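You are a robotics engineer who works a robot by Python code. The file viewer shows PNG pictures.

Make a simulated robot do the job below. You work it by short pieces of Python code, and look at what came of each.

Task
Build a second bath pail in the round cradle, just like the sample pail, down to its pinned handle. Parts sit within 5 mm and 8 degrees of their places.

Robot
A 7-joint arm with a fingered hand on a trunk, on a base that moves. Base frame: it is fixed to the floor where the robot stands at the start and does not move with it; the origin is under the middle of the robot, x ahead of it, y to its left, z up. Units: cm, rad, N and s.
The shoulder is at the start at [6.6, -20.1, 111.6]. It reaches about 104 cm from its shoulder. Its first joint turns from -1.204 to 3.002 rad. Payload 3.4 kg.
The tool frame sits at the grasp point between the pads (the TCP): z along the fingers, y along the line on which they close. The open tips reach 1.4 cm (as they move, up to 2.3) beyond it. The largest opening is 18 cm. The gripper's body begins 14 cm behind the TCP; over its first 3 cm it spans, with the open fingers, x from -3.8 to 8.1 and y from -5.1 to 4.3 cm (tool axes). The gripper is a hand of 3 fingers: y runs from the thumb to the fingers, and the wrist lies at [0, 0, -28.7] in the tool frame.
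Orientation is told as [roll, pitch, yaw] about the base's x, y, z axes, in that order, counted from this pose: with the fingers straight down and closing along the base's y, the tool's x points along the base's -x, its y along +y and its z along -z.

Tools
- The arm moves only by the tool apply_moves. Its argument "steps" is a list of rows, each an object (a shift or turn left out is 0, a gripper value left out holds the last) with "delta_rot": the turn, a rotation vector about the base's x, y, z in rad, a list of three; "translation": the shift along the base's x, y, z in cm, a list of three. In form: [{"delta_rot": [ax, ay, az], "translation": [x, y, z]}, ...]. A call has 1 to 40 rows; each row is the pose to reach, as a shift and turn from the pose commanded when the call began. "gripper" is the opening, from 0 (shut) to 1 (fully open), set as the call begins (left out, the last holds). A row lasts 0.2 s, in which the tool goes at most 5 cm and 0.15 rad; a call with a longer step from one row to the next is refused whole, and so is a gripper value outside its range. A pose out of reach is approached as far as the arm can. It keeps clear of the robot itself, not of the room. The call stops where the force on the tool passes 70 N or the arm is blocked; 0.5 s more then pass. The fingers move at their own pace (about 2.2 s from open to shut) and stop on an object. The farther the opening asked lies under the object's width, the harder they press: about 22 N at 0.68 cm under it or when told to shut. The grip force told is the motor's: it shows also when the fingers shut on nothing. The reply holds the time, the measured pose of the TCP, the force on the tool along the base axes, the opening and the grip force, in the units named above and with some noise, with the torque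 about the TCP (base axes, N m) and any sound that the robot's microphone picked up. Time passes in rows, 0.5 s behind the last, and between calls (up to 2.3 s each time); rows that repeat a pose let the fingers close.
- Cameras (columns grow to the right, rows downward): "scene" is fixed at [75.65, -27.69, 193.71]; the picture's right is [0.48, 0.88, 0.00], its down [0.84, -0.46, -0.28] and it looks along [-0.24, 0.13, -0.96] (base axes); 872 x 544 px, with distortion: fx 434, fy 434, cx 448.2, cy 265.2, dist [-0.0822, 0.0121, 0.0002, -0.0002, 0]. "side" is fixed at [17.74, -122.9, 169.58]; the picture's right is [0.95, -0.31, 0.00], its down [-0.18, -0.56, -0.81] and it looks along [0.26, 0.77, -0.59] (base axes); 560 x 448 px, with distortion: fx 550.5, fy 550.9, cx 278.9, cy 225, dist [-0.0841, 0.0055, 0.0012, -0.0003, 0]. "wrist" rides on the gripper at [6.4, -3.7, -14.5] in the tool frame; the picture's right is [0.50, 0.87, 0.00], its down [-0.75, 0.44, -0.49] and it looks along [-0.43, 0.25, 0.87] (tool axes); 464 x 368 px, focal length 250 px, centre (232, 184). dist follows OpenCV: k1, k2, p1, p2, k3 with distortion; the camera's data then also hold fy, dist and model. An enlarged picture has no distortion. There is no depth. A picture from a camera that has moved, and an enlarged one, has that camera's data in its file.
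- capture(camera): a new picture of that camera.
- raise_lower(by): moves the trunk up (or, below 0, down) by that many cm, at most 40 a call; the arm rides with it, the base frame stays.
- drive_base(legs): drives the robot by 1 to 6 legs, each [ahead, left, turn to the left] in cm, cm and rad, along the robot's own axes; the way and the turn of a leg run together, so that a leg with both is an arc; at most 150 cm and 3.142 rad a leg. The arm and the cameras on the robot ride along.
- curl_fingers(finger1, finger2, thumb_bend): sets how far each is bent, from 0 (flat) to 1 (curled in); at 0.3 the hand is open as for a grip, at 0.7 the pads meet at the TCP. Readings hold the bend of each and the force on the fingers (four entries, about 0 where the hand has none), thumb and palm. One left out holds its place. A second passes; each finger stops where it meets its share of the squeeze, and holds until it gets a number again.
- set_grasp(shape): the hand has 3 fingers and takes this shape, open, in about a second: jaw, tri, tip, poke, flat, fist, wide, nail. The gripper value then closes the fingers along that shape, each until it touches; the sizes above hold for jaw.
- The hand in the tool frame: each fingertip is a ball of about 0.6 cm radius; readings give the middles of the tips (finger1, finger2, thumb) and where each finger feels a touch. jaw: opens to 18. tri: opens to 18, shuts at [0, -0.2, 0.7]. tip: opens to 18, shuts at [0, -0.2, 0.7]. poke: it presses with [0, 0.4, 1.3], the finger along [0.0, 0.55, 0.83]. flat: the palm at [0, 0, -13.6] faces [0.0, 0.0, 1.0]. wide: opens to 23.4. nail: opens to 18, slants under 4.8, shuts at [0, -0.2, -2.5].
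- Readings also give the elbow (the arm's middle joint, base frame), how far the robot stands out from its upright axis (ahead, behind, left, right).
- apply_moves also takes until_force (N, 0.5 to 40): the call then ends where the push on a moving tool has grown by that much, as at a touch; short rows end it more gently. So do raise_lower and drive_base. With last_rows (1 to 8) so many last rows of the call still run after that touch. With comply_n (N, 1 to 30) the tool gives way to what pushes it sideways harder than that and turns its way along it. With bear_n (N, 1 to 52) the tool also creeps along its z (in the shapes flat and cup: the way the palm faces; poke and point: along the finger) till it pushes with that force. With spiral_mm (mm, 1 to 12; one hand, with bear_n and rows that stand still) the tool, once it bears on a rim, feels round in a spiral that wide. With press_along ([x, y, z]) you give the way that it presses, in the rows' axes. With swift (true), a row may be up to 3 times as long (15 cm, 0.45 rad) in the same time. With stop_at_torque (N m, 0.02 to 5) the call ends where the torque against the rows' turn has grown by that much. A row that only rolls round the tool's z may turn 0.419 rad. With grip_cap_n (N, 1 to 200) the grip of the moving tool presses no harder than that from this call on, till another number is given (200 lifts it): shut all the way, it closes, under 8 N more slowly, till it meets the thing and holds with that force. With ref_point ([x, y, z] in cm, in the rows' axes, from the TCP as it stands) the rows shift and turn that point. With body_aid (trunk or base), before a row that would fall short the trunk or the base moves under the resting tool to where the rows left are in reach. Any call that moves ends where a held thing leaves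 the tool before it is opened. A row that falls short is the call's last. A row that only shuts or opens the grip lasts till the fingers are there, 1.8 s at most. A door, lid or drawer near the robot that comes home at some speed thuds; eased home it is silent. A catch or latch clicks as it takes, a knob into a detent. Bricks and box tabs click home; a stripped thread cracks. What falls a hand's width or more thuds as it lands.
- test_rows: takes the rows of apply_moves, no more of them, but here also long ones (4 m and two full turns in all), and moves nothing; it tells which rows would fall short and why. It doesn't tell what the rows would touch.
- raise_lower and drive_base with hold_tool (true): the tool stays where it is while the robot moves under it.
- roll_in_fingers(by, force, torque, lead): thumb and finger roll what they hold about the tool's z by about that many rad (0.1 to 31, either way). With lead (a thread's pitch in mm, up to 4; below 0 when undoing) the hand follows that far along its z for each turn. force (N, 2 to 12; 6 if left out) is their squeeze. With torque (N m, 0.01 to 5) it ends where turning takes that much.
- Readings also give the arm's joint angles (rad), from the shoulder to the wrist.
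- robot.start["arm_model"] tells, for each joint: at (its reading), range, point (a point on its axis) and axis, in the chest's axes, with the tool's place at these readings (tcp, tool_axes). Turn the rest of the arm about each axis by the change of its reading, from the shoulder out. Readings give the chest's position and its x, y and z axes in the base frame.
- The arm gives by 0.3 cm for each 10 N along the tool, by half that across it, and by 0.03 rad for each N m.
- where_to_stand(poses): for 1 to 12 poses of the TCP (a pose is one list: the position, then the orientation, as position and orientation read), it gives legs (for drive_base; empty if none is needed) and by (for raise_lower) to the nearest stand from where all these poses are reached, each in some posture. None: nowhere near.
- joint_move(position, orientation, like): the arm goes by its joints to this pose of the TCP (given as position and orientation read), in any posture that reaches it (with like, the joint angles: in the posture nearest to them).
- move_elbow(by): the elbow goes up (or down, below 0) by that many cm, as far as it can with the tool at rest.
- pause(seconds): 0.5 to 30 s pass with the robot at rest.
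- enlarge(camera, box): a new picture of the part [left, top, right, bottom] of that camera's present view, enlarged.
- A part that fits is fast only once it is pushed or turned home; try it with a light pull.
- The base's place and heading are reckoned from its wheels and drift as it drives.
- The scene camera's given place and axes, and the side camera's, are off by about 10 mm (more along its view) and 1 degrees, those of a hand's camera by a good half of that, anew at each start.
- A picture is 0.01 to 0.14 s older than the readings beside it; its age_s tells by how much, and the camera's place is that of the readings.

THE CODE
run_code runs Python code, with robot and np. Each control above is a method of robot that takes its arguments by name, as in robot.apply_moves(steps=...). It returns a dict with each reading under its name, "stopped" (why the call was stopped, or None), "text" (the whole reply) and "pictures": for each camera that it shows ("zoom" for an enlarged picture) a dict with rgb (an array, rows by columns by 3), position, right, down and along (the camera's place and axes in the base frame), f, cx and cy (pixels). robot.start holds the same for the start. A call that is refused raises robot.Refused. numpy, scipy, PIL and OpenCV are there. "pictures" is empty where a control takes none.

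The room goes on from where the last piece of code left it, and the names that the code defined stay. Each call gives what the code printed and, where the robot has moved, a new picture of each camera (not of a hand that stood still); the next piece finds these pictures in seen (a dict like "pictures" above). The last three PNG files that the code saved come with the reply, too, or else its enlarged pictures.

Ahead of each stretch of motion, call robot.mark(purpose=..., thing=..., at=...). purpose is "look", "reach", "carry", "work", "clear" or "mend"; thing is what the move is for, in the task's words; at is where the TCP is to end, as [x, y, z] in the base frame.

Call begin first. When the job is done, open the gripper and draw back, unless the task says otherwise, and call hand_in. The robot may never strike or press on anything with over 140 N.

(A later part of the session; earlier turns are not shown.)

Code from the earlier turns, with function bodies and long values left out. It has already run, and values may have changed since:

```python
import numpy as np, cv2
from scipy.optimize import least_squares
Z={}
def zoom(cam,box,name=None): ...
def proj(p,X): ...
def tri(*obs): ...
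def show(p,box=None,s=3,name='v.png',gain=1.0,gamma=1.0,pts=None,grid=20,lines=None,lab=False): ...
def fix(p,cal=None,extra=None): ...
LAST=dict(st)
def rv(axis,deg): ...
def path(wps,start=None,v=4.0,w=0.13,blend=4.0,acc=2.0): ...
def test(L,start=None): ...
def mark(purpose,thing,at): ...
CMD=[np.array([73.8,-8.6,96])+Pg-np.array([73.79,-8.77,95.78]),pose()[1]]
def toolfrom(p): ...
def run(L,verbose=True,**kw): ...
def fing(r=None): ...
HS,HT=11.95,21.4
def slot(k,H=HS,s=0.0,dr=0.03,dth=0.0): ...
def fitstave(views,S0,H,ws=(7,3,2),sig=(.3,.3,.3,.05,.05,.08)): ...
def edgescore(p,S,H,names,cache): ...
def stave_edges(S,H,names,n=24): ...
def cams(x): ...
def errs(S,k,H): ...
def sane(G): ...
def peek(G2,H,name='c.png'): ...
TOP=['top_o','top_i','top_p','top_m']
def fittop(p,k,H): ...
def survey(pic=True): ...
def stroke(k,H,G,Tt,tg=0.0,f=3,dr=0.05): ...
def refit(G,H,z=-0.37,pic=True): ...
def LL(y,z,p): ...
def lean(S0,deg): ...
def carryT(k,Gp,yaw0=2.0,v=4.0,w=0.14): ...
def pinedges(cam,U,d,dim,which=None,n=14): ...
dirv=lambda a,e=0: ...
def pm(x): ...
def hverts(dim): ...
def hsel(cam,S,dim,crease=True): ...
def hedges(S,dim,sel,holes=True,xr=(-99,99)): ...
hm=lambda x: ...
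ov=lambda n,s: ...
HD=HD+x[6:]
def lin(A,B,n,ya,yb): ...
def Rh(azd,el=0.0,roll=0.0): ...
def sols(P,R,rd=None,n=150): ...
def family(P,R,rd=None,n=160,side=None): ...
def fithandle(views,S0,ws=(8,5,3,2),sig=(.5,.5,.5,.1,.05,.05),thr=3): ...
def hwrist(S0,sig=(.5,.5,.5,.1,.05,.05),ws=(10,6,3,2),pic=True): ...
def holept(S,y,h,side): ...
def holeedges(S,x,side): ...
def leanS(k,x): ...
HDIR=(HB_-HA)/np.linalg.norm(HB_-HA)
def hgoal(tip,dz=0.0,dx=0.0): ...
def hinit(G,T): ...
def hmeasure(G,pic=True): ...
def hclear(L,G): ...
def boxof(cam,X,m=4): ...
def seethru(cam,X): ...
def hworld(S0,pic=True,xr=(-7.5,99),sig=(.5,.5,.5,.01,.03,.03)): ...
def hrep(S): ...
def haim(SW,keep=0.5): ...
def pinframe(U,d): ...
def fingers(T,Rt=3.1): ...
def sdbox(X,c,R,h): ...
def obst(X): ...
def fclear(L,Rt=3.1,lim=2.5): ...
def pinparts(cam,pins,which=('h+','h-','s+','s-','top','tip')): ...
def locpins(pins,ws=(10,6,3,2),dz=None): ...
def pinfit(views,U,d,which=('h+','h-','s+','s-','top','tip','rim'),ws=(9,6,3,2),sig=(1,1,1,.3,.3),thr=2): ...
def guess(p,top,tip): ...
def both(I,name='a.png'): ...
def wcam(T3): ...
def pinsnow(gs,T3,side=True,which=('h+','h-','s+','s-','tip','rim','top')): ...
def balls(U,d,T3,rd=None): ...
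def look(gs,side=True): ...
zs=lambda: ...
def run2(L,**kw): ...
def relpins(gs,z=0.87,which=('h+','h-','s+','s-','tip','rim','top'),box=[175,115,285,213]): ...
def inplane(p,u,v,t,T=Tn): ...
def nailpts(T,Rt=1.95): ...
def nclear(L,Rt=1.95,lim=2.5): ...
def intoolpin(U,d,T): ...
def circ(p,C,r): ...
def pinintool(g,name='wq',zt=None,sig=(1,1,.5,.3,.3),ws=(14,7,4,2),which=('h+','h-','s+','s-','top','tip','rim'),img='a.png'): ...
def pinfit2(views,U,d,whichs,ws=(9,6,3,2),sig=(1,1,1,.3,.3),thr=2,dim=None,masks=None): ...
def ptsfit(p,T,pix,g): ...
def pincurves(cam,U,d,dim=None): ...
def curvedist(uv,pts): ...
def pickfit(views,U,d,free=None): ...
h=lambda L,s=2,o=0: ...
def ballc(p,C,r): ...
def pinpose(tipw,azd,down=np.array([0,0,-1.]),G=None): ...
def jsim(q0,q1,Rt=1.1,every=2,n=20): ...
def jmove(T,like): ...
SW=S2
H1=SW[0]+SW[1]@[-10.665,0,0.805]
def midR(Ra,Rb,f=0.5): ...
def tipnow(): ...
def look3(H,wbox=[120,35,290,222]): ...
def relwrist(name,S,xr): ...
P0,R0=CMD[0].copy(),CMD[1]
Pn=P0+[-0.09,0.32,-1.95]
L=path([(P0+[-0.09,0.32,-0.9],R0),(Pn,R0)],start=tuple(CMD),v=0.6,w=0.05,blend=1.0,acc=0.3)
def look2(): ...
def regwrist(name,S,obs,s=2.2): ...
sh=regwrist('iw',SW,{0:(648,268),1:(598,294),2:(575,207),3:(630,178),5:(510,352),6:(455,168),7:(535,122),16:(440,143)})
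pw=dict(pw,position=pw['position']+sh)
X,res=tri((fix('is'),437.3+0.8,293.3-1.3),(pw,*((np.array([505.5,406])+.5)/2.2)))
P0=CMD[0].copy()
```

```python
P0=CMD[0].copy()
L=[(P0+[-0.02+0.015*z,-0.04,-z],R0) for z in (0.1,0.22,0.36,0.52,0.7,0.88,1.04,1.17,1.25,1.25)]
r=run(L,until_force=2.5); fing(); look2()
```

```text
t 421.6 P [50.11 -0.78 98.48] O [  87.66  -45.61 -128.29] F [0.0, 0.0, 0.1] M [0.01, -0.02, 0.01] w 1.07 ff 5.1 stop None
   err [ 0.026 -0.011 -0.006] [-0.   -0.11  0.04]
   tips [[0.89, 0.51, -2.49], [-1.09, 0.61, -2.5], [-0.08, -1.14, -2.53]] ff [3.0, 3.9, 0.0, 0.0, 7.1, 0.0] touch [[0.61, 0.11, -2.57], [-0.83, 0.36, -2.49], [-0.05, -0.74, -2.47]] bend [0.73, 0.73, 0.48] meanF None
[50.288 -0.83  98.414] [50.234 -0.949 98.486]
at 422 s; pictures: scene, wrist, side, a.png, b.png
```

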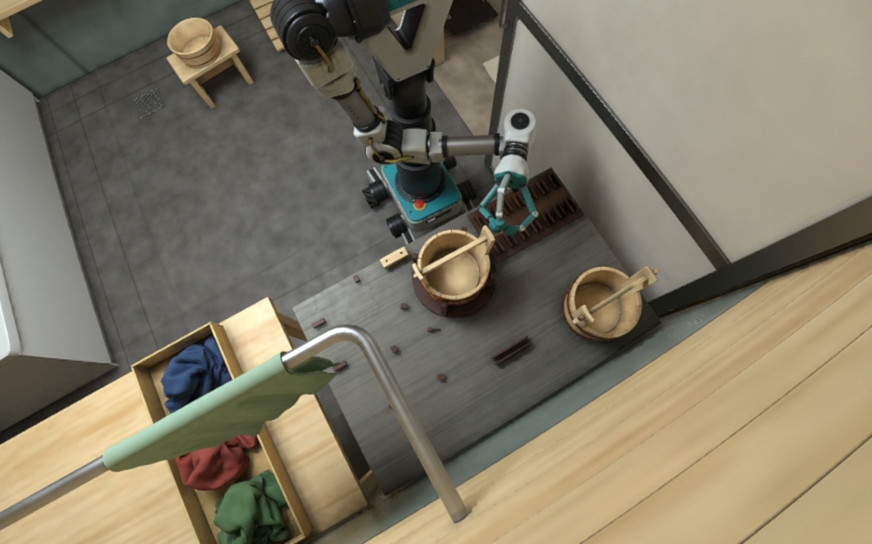

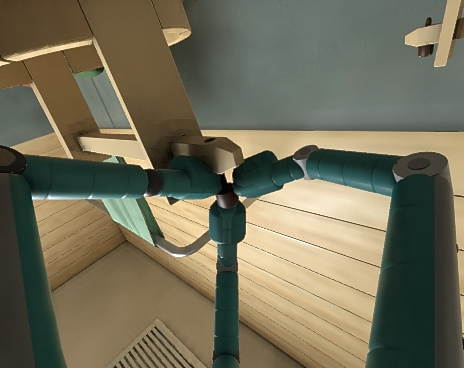

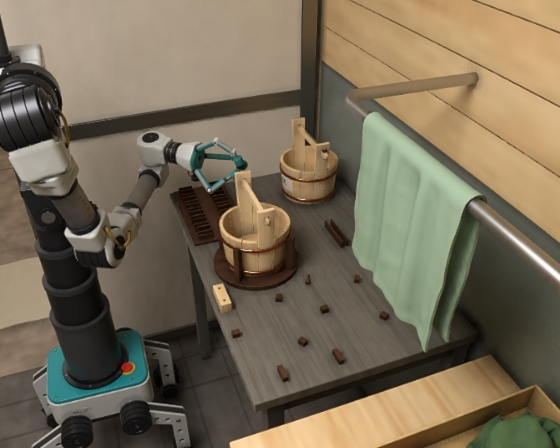

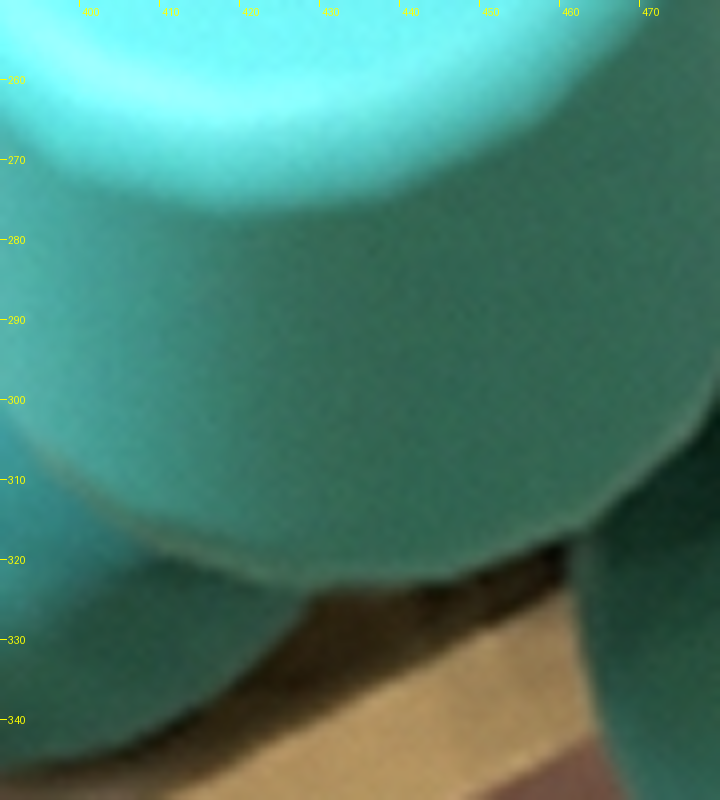

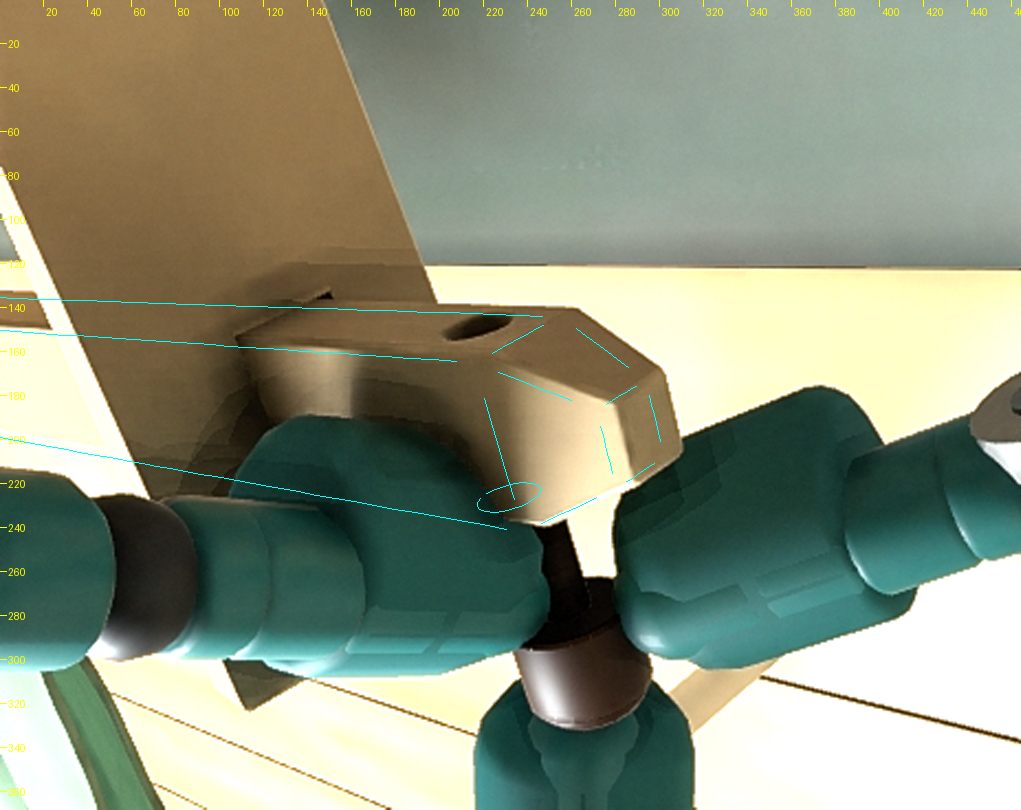

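```python
P0=CMD[0].copy()
mark('clear','pin',P0+[-2.0,2.5,1.0])
r=run2([(P0+[0,0,0.0],R0),(P0+[0,0,0.2],R0),(P0+[0,0,0.35],R0)],gripper=1.65/18); fing()
zoom('wrist',[150,85,280,222],'iw0')
r=run2([(P0+[0,0,0.65],R0),(P0+[0,0,0.75],R0),(P0+[0,0,0.75],R0)],gripper=2.7/18); fing(); print(r.get('sound'), [k for k in r if k not in robot.start])
zoom('wrist',[150,85,280,222],'iw')
both([show(Z[n],s=2,name=None,grid=0,gain=1.7) for n in ('iw0','iw')])
```

```text
t 423.2 P [50.08 -0.72 98.66] O [  87.66  -45.61 -128.29] F [-0.1, -0.1, 0.1] M [-0.01, -0.02, 0.02] w 1.66 ff 0.1 stop None
   err [-0.004  0.049 -0.176] [-0.   -0.11  0.04]
   tips [[1.33, 0.68, -2.49], [-1.27, 0.66, -2.48], [0.03, -1.51, -2.54]] ff [0.0, 0.1, 0.0, 0.0, 0.0, 0.0] touch None bend [0.72, 0.72, 0.48] meanF None
t 423.9 P [50.13 -0.79 99.2 ] O [  87.66  -45.61 -128.29] F [-0.9, -0.1, -0.3] M [-0.01, -0.03, 0.01] w 2.66 ff 0.1 stop None
   err [ 0.046 -0.021 -0.036] [-0.   -0.11  0.04]
   tips [[1.7, 0.99, -2.46], [-1.68, 1.08, -2.49], [-0.02, -1.95, -2.48]] ff [0.1, 0.1, 0.0, 0.0, 0.1, 0.0] touch None bend [0.7, 0.7, 0.48] meanF None
None ["joints allow a turn about the tool's z of"]
at 424 s; pictures: scene, wrist, side, a.png
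```

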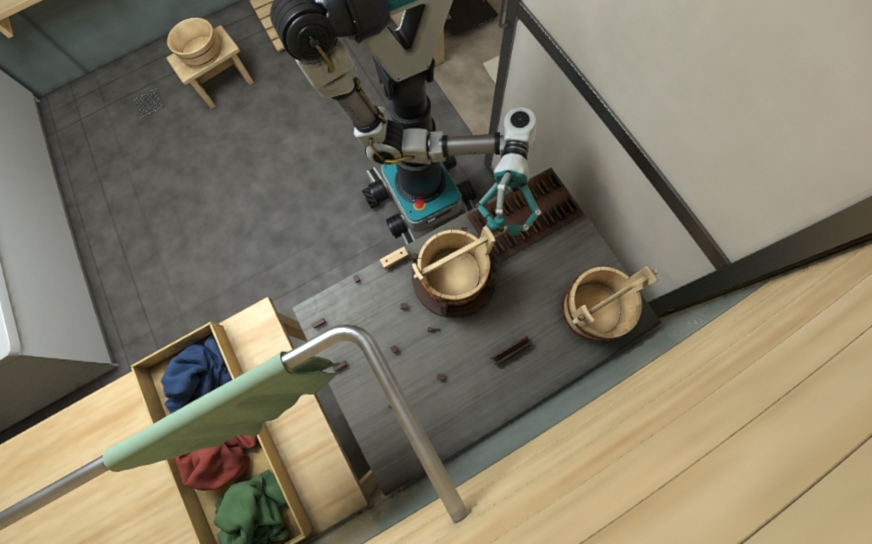

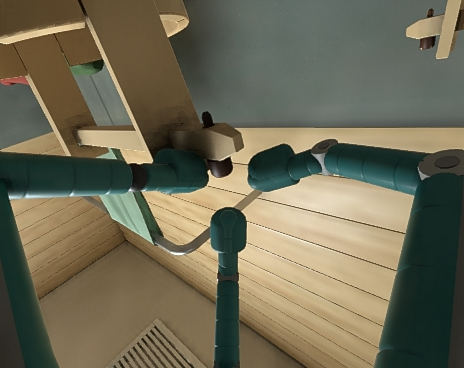

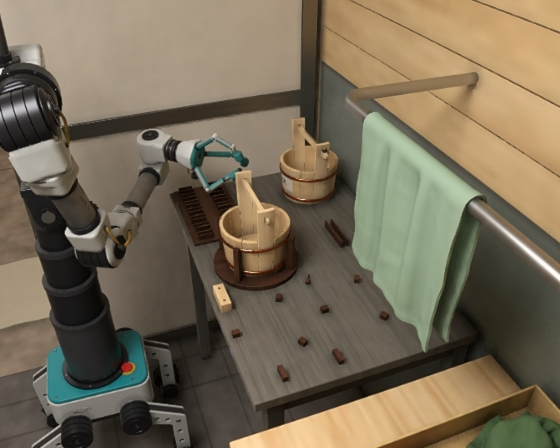

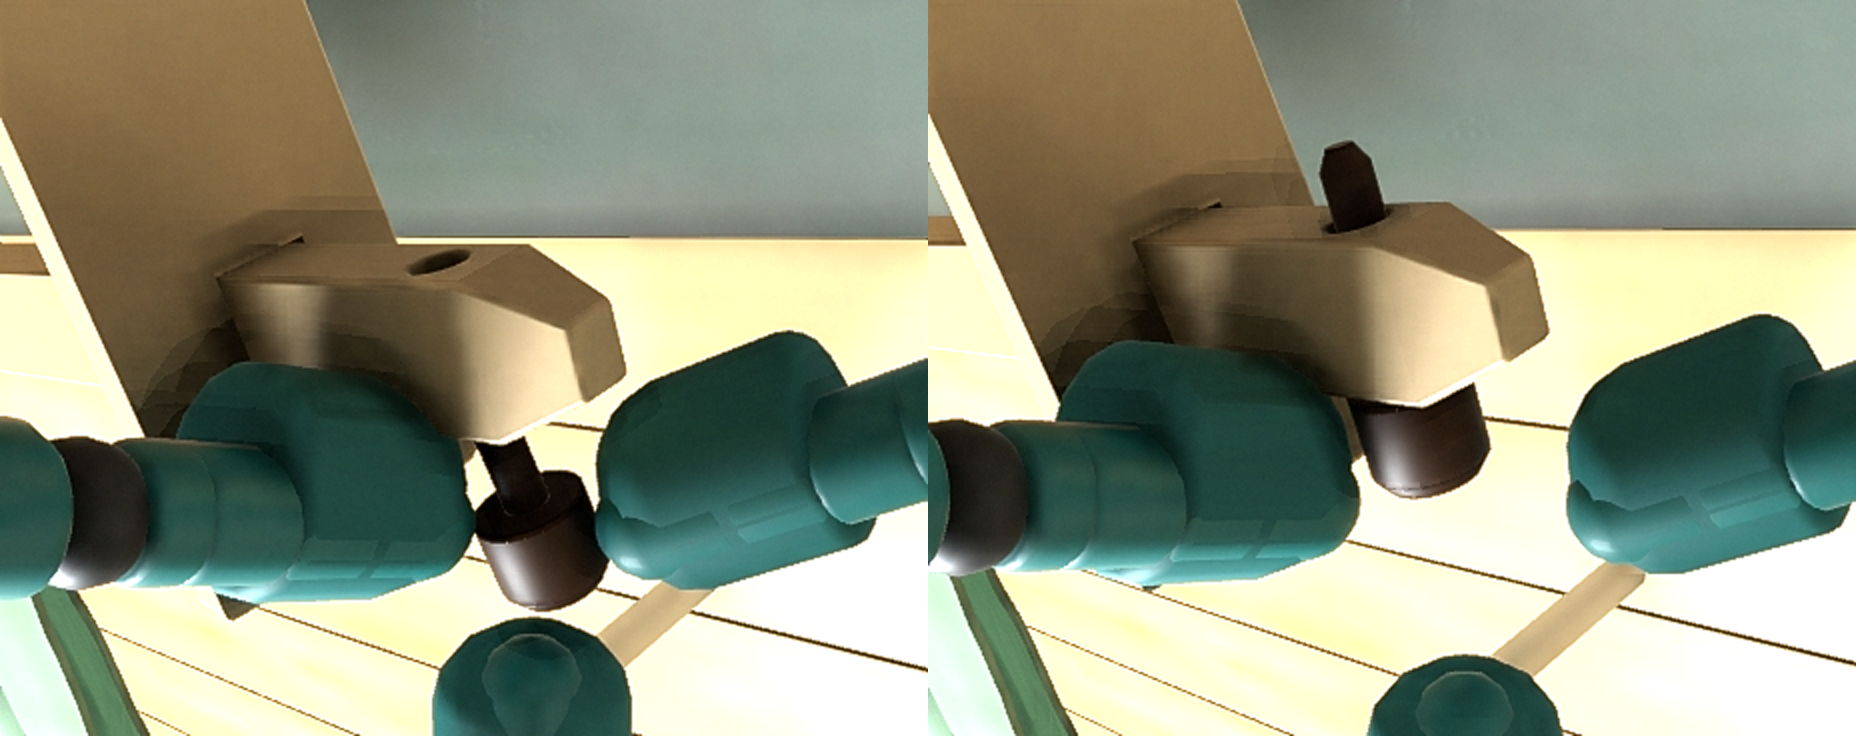

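```python
S2=hworld(SW,pic=False,xr=(-6.5,99))
E=S2[0]+S2[1]@[-12.5,0,0]; f1=np.array(LAST['fingertips'][0]); print('end',E,'ball now',CMD[0]+R0@f1)
Pp=E-HDIR*(0.68+0.5)-R0@f1; P0=CMD[0].copy(); print(Pp-P0,HDIR)
L=path([(np.r_[Pp[:2],P0[2]]+[0,0.1,0],R0),(Pp,R0)],start=tuple(CMD),v=1.0,w=0.05,blend=1.6,acc=0.5)
Lp=[(Pp+HDIR*s,R0) for s in (0.5,1.5,2.6)]
print(len(L),test(L+Lp)); nclear(L,1.95); nclear(Lp,1.95)
for T in L: print([(T[0]+T[1]@np.array(t)-H1).round(1).tolist() for t in LAST['fingertips']])
```

```text
tip (along,left,up) [19.755 -0.038 -0.137] grip [-2.244  0.134 -0.148] at hole0 [ 0.116 -0.147] at hole7 [-0.029 -0.137] roll 0.7
   fit 0.24/345
end [48.406  2.307 96.01 ] ball now [49.557  2.094 98.785]
[-1.182  1.392 -2.775] [ 0.027 -1.     0.   ]
6 every row is in reach
fingertips at the last pose, as now bent (base frame): [[48.3, 1.1, 95.9], [46.8, -0.8, 98.3], [46.1, -1.5, 95.0]]
{'tall': (1.26, 0, 52), 'handle': (0.37, 0, 52)}
{'tall': (0.04, 2, 52), 'handle': (-0.99, 2, 4)}
[[1.0, 2.1, 2.0], [-0.5, 0.3, 4.4], [-1.2, -0.4, 1.1]]
[[0.4, 2.8, 2.0], [-1.0, 1.0, 4.4], [-1.7, 0.3, 1.1]]
[[0.1, 3.1, 1.3], [-1.3, 1.3, 3.8], [-2.0, 0.6, 0.5]]
[[0.1, 3.1, 0.4], [-1.3, 1.3, 2.9], [-2.0, 0.6, -0.4]]
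[[0.1, 3.1, -0.4], [-1.3, 1.3, 2.1], [-2.0, 0.6, -1.2]]
[[0.1, 3.1, -0.8], [-1.3, 1.3, 1.7], [-2.0, 0.6, -1.6]]
at 424 s; pictures: scene, wrist, side, 649_zoom.png, 651_zoom.png
```

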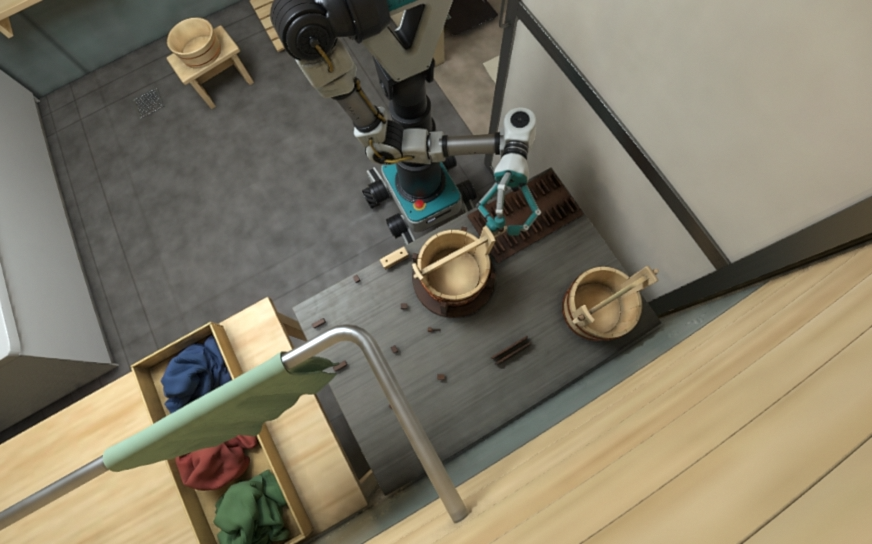

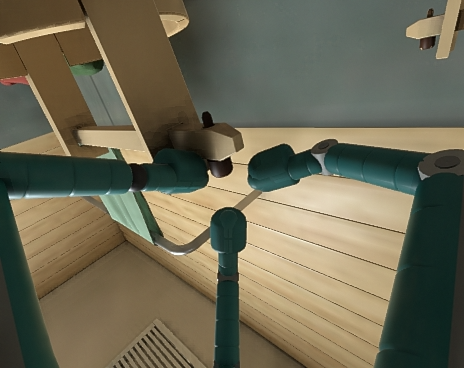

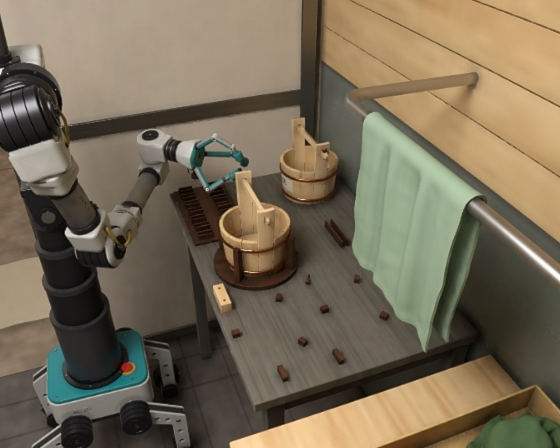

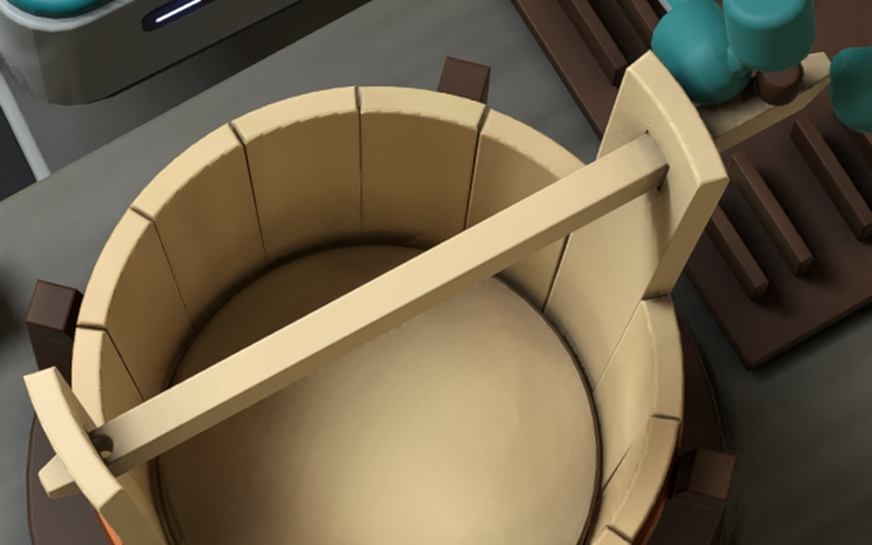

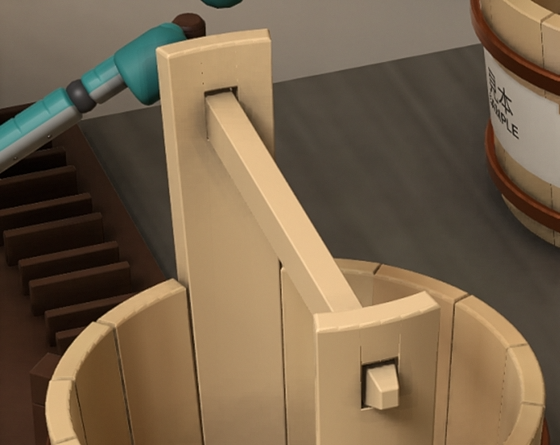

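```python
SW=S2
Rp=rv([0,0,1],-7)@R0; Pp=E-HDIR*(0.68+0.45)-Rp@f1
L=path([(np.r_[Pp[:2],P0[2]]+[0,0.1,0],midR(R0,Rp,0.6)),(Pp,Rp)],start=tuple(CMD),v=1.0,w=0.05,blend=1.6,acc=0.5)
Lp=[(Pp+HDIR*s,Rp) for s in (0.5,1.5,2.55)]
print(len(L),test(L+Lp)); nclear(L,1.95); nclear(Lp,1.95)
mark('reach','handle',Pp)
r=run(L+[L[-1]],until_force=5); fing(); print(r['joint angles'])
pts=[H1+[a,b,c] for a in (-3,3) for b in (-4,4) for c in (-3,5)]
zoom('scene',boxof('scene',pts,1),'is'); zoom('wrist',[150,110,300,240],'iw')
B=CMD[0]+CMD[1]@f1
both([show(p,s=s,name=None,gain=1.5,grid=40,lines=[proj(p,X) for X,_ in hedges(SW,HD,hsel(p['position'],SW,HD))]+[ballc(p,B,0.62)]) for p,s in ((fix('is'),1.1),(fix('iw'),1.7))])
```

```text
6 every row is in reach
fingertips at the last pose, as now bent (base frame): [[48.3, 1.1, 95.9], [46.6, -0.6, 98.3], [45.8, -1.2, 95.0]]
{'tall': (1.28, 0, 52), 'handle': (0.6, 5, 0)}
{'tall': (0.49, 2, 28), 'handle': (-1.13, 2, 1)}
t 426.3 P [48.47  0.31 96.42] O [  87.43  -45.61 -135.05] F [0.3, -0.4, 0.4] M [0.03, 0.0, 0.0] w 2.67 ff 0.0 stop None
   err [-0.057 -0.203 -0.041] [0.1  0.01 0.12]
   tips [[1.7, 0.99, -2.46], [-1.68, 1.08, -2.49], [-0.02, -1.95, -2.48]] ff [0.0, 0.1, 0.0, 0.1, 0.0, 0.0] touch None bend [0.7, 0.7, 0.48] meanF None
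[0.183, -0.229, -1.009, 1.34, -1.534, -1.845, 0.731]
at 426 s; pictures: scene, wrist, side, a.png
```

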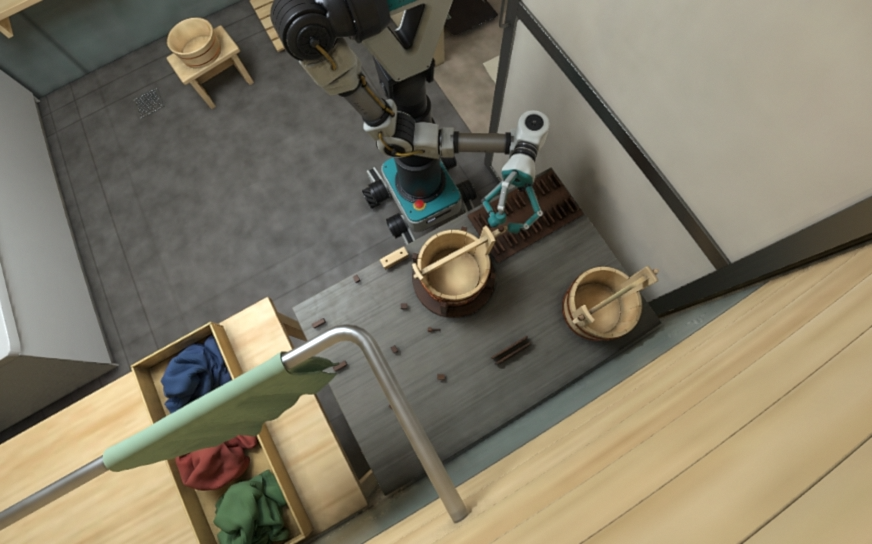

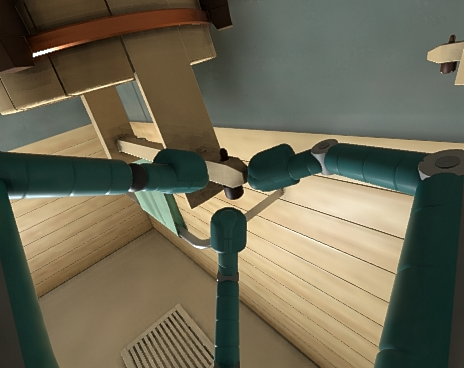

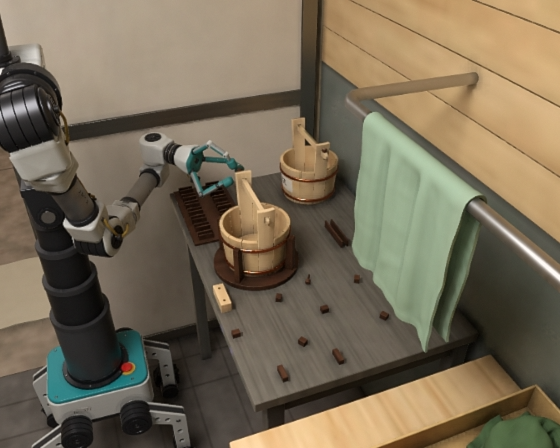

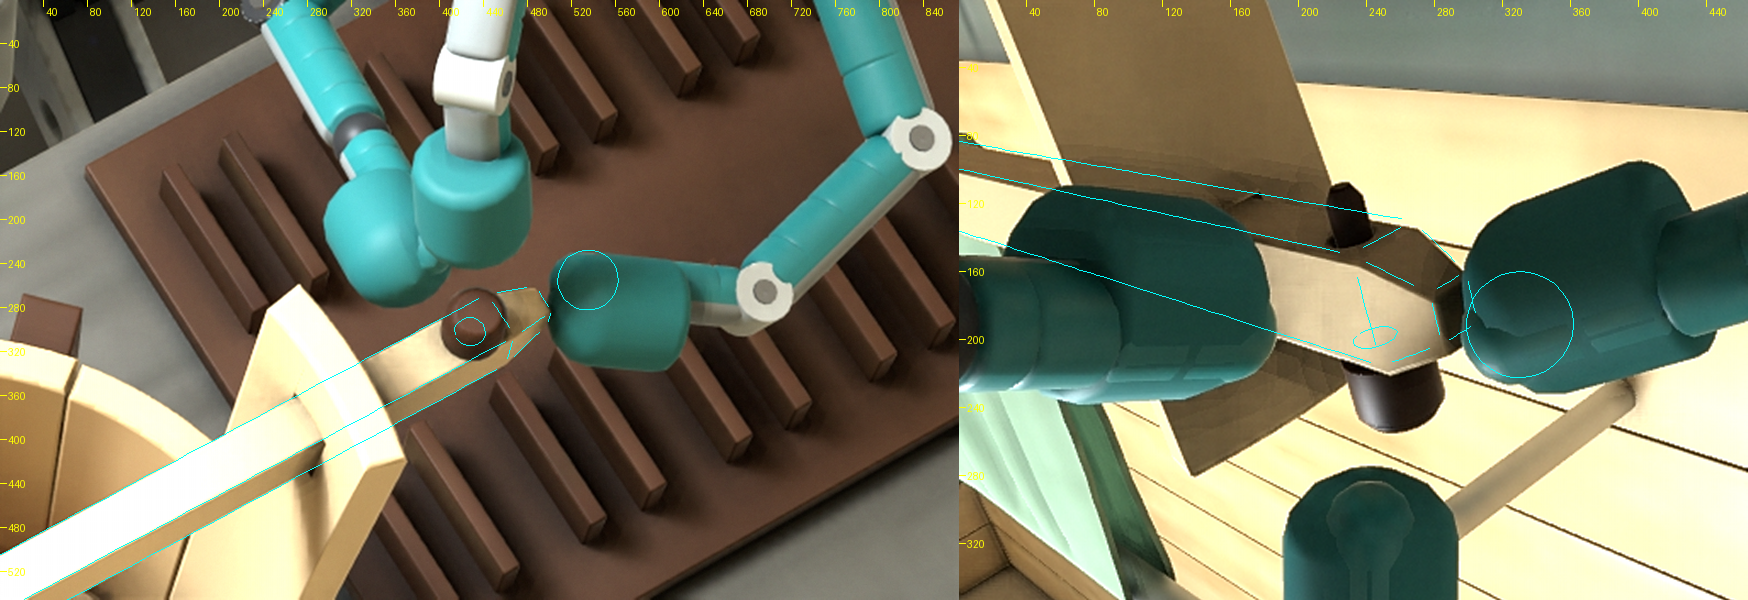

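```python
P0=CMD[0].copy(); Pe=P0+HDIR*2.3
L=path([(Pe,Rp)],start=tuple(CMD),v=0.4,w=0.05,acc=0.2); print(len(L))
mark('work','handle',Pe)
r=run(L+[L[-1]],until_force=6); fing()
Sg=(SW[0]+SW[1][:,0]*1.9,SW[1]); S2=hworld(Sg,pic=True,xr=(-6.5,99))
zoom('wrist',[150,110,300,240],'iw'); show(Z['iw'],s=2,name='a.png',gain=1.5,grid=0)
```

```text
6
t 427.9 P [48.63 -1.87 96.45] O [  87.38  -45.61 -134.93] F [-0.4, -0.5, 0.1] M [-0.02, 0.01, -0.03] w 2.67 ff 0.0 stop None
   err [ 0.041 -0.084 -0.011] [0.13 0.03 0.19]
   tips [[1.7, 0.99, -2.46], [-1.68, 1.08, -2.49], [-0.02, -1.95, -2.48]] ff [0.0, 0.1, 0.0, 0.0, 0.0, 0.0] touch None bend [0.7, 0.7, 0.48] meanF None
   tip (along,left,up) [21.743 -0.147 -0.14 ] grip [-0.256  0.035 -0.071] at hole0 [ 0.033 -0.072] at hole7 [-0.12 -0.13] roll 1.0
   fit 0.24/397
at 428 s; pictures: scene, wrist, side, b.png, c.png, a.png
```

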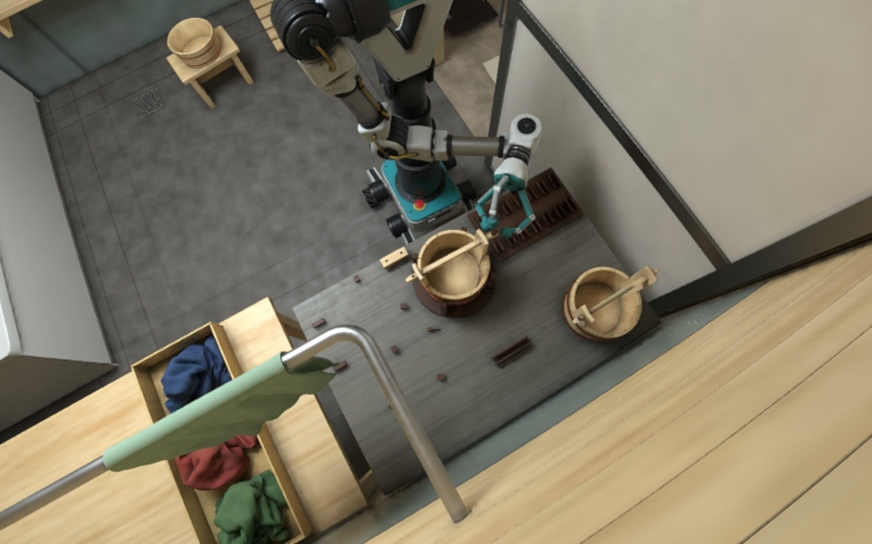

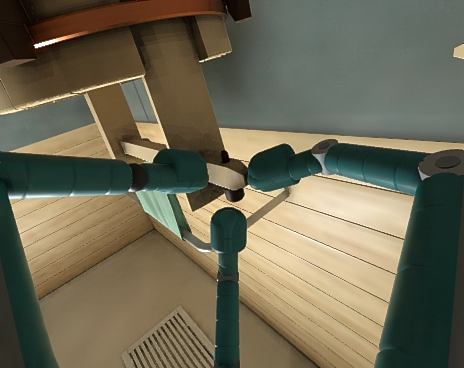

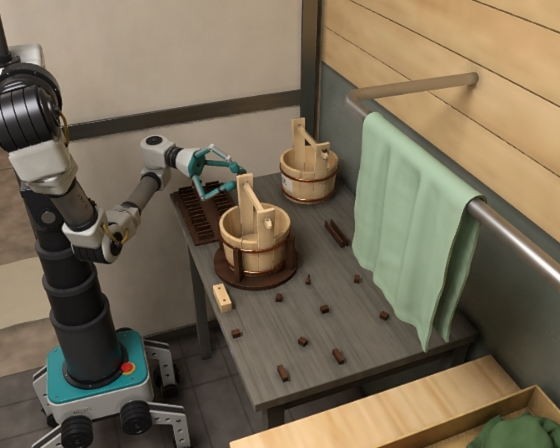

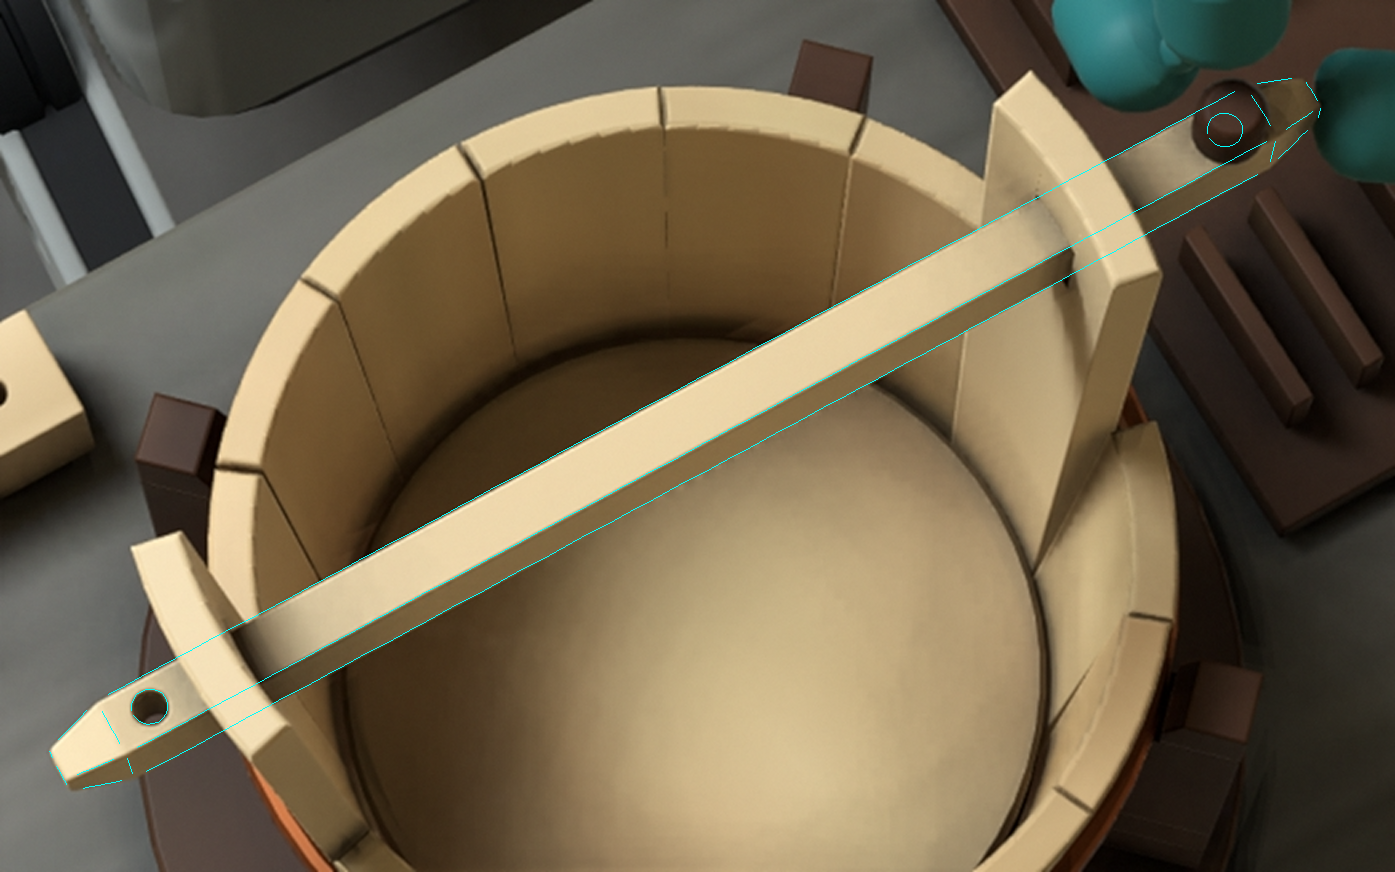

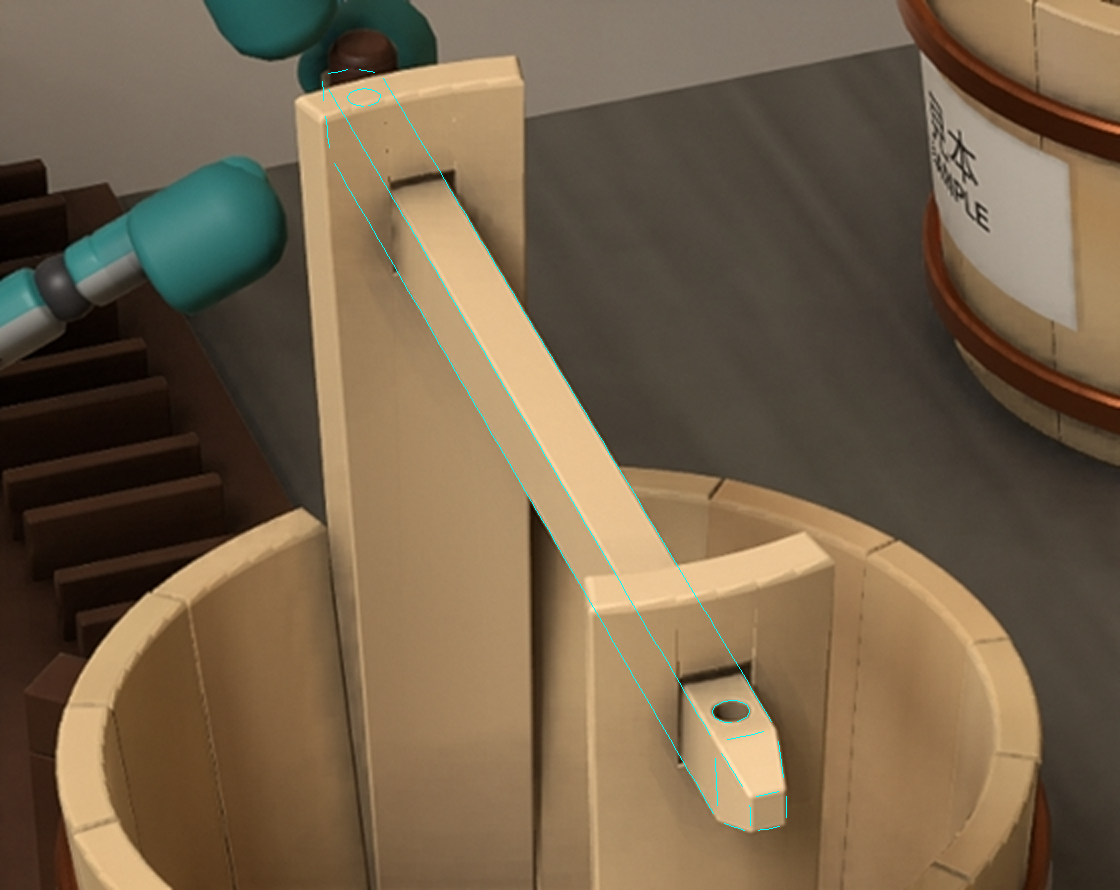

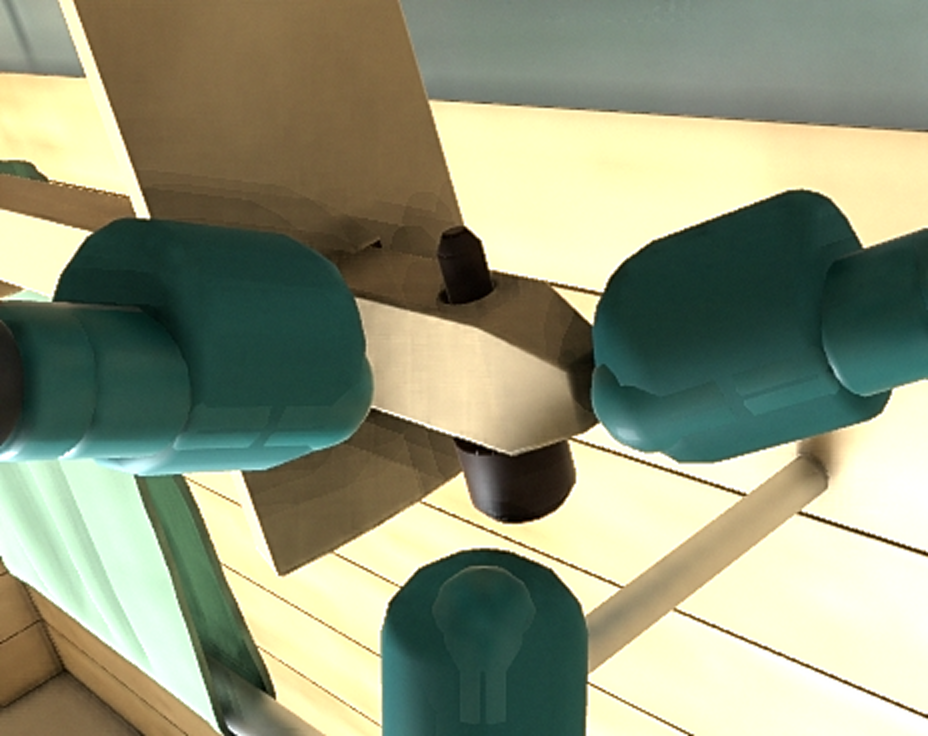

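```python
SW=S2
def talls(pic=True,ks=(0,7)):
    out={}; I=[]
    for k in ks:
        S=slot(k,HT); V=np.array([S[0]+S[1]@[a,b,c] for a in (-3.2,1.5) for b in (-3,3) for c in (1,-11)])
        zoom('scene',boxof('scene',V,2),'ts'); zoom('side',boxof('side',V,2),'td'); ps,pd=fix('ts'),fix('td'); ca,cb={},{}
        best=max((edgescore(ps,leanS(k,[r,t,0,0]),HT,TOP,ca)+edgescore(pd,leanS(k,[r,t,0,0]),HT,TOP,cb),r,t) for r in np.arange(-2.6,.5,.05) for t in np.arange(-.5,.51,.05))
        S,e,n=fitstave([(ps,TOP,1),(pd,TOP,1)],leanS(k,[best[1],best[2],0,0]),HT,ws=(3,2),sig=(.3,.3,.3,.001,.001,.03)); out[k]=S
        print('k',k,'search %.2f %.2f'%best[1:],'top (out,tang,up)',errs(S,k,HT)[0].round(2),'fit %.2f/%d'%(e,n))
        if pic: both([show(p,s=s,name=None,grid=0,lines=[proj(p,X) for X,_ in stave_edges(S,HT,TOP+['po','pi','mo','mi'])]) for p,s in ((ps,1.1),(pd,1.4))],'a.png' if k==0 else 'b.png')
    return out
STn=talls(); survey(pic=False)
zoom('wrist',[0,0,290,230],'ww'); show(Z['ww'],s=2.2,name='c.png',gain=1.6,grid=0)
```

```text
k 0 search -1.75 -0.05 top (out,tang,up) [-1.76 -0.04  0.12] fit 0.34/165
k 7 search 0.20 -0.25 top (out,tang,up) [ 0.24 -0.23  0.  ] fit 0.40/157
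 k0 r+0.13 t+0.56 | k1 r+0.02 t+0.06 | k2 r+0.07 t-0.01 | k3 r+0.12 t-0.05 | k4 r+0.14 t-0.03 | k5 r+0.16 t-0.13 | k6 r+0.13 t-0.29 | k7 r+0.26 t-0.22 | k8 r+0.01 t-0.16 | k9 r-0.03 t-0.09 | k10 r-0.06 t-0.11 | k11 r-0.07 t-0.25 | k12 r-0.07 t-0.26 | k13 r-0.01 t-0.22 |
  bottom moved [0.049 0.016] 55
at 428 s; pictures: a.png, b.png, c.png
```

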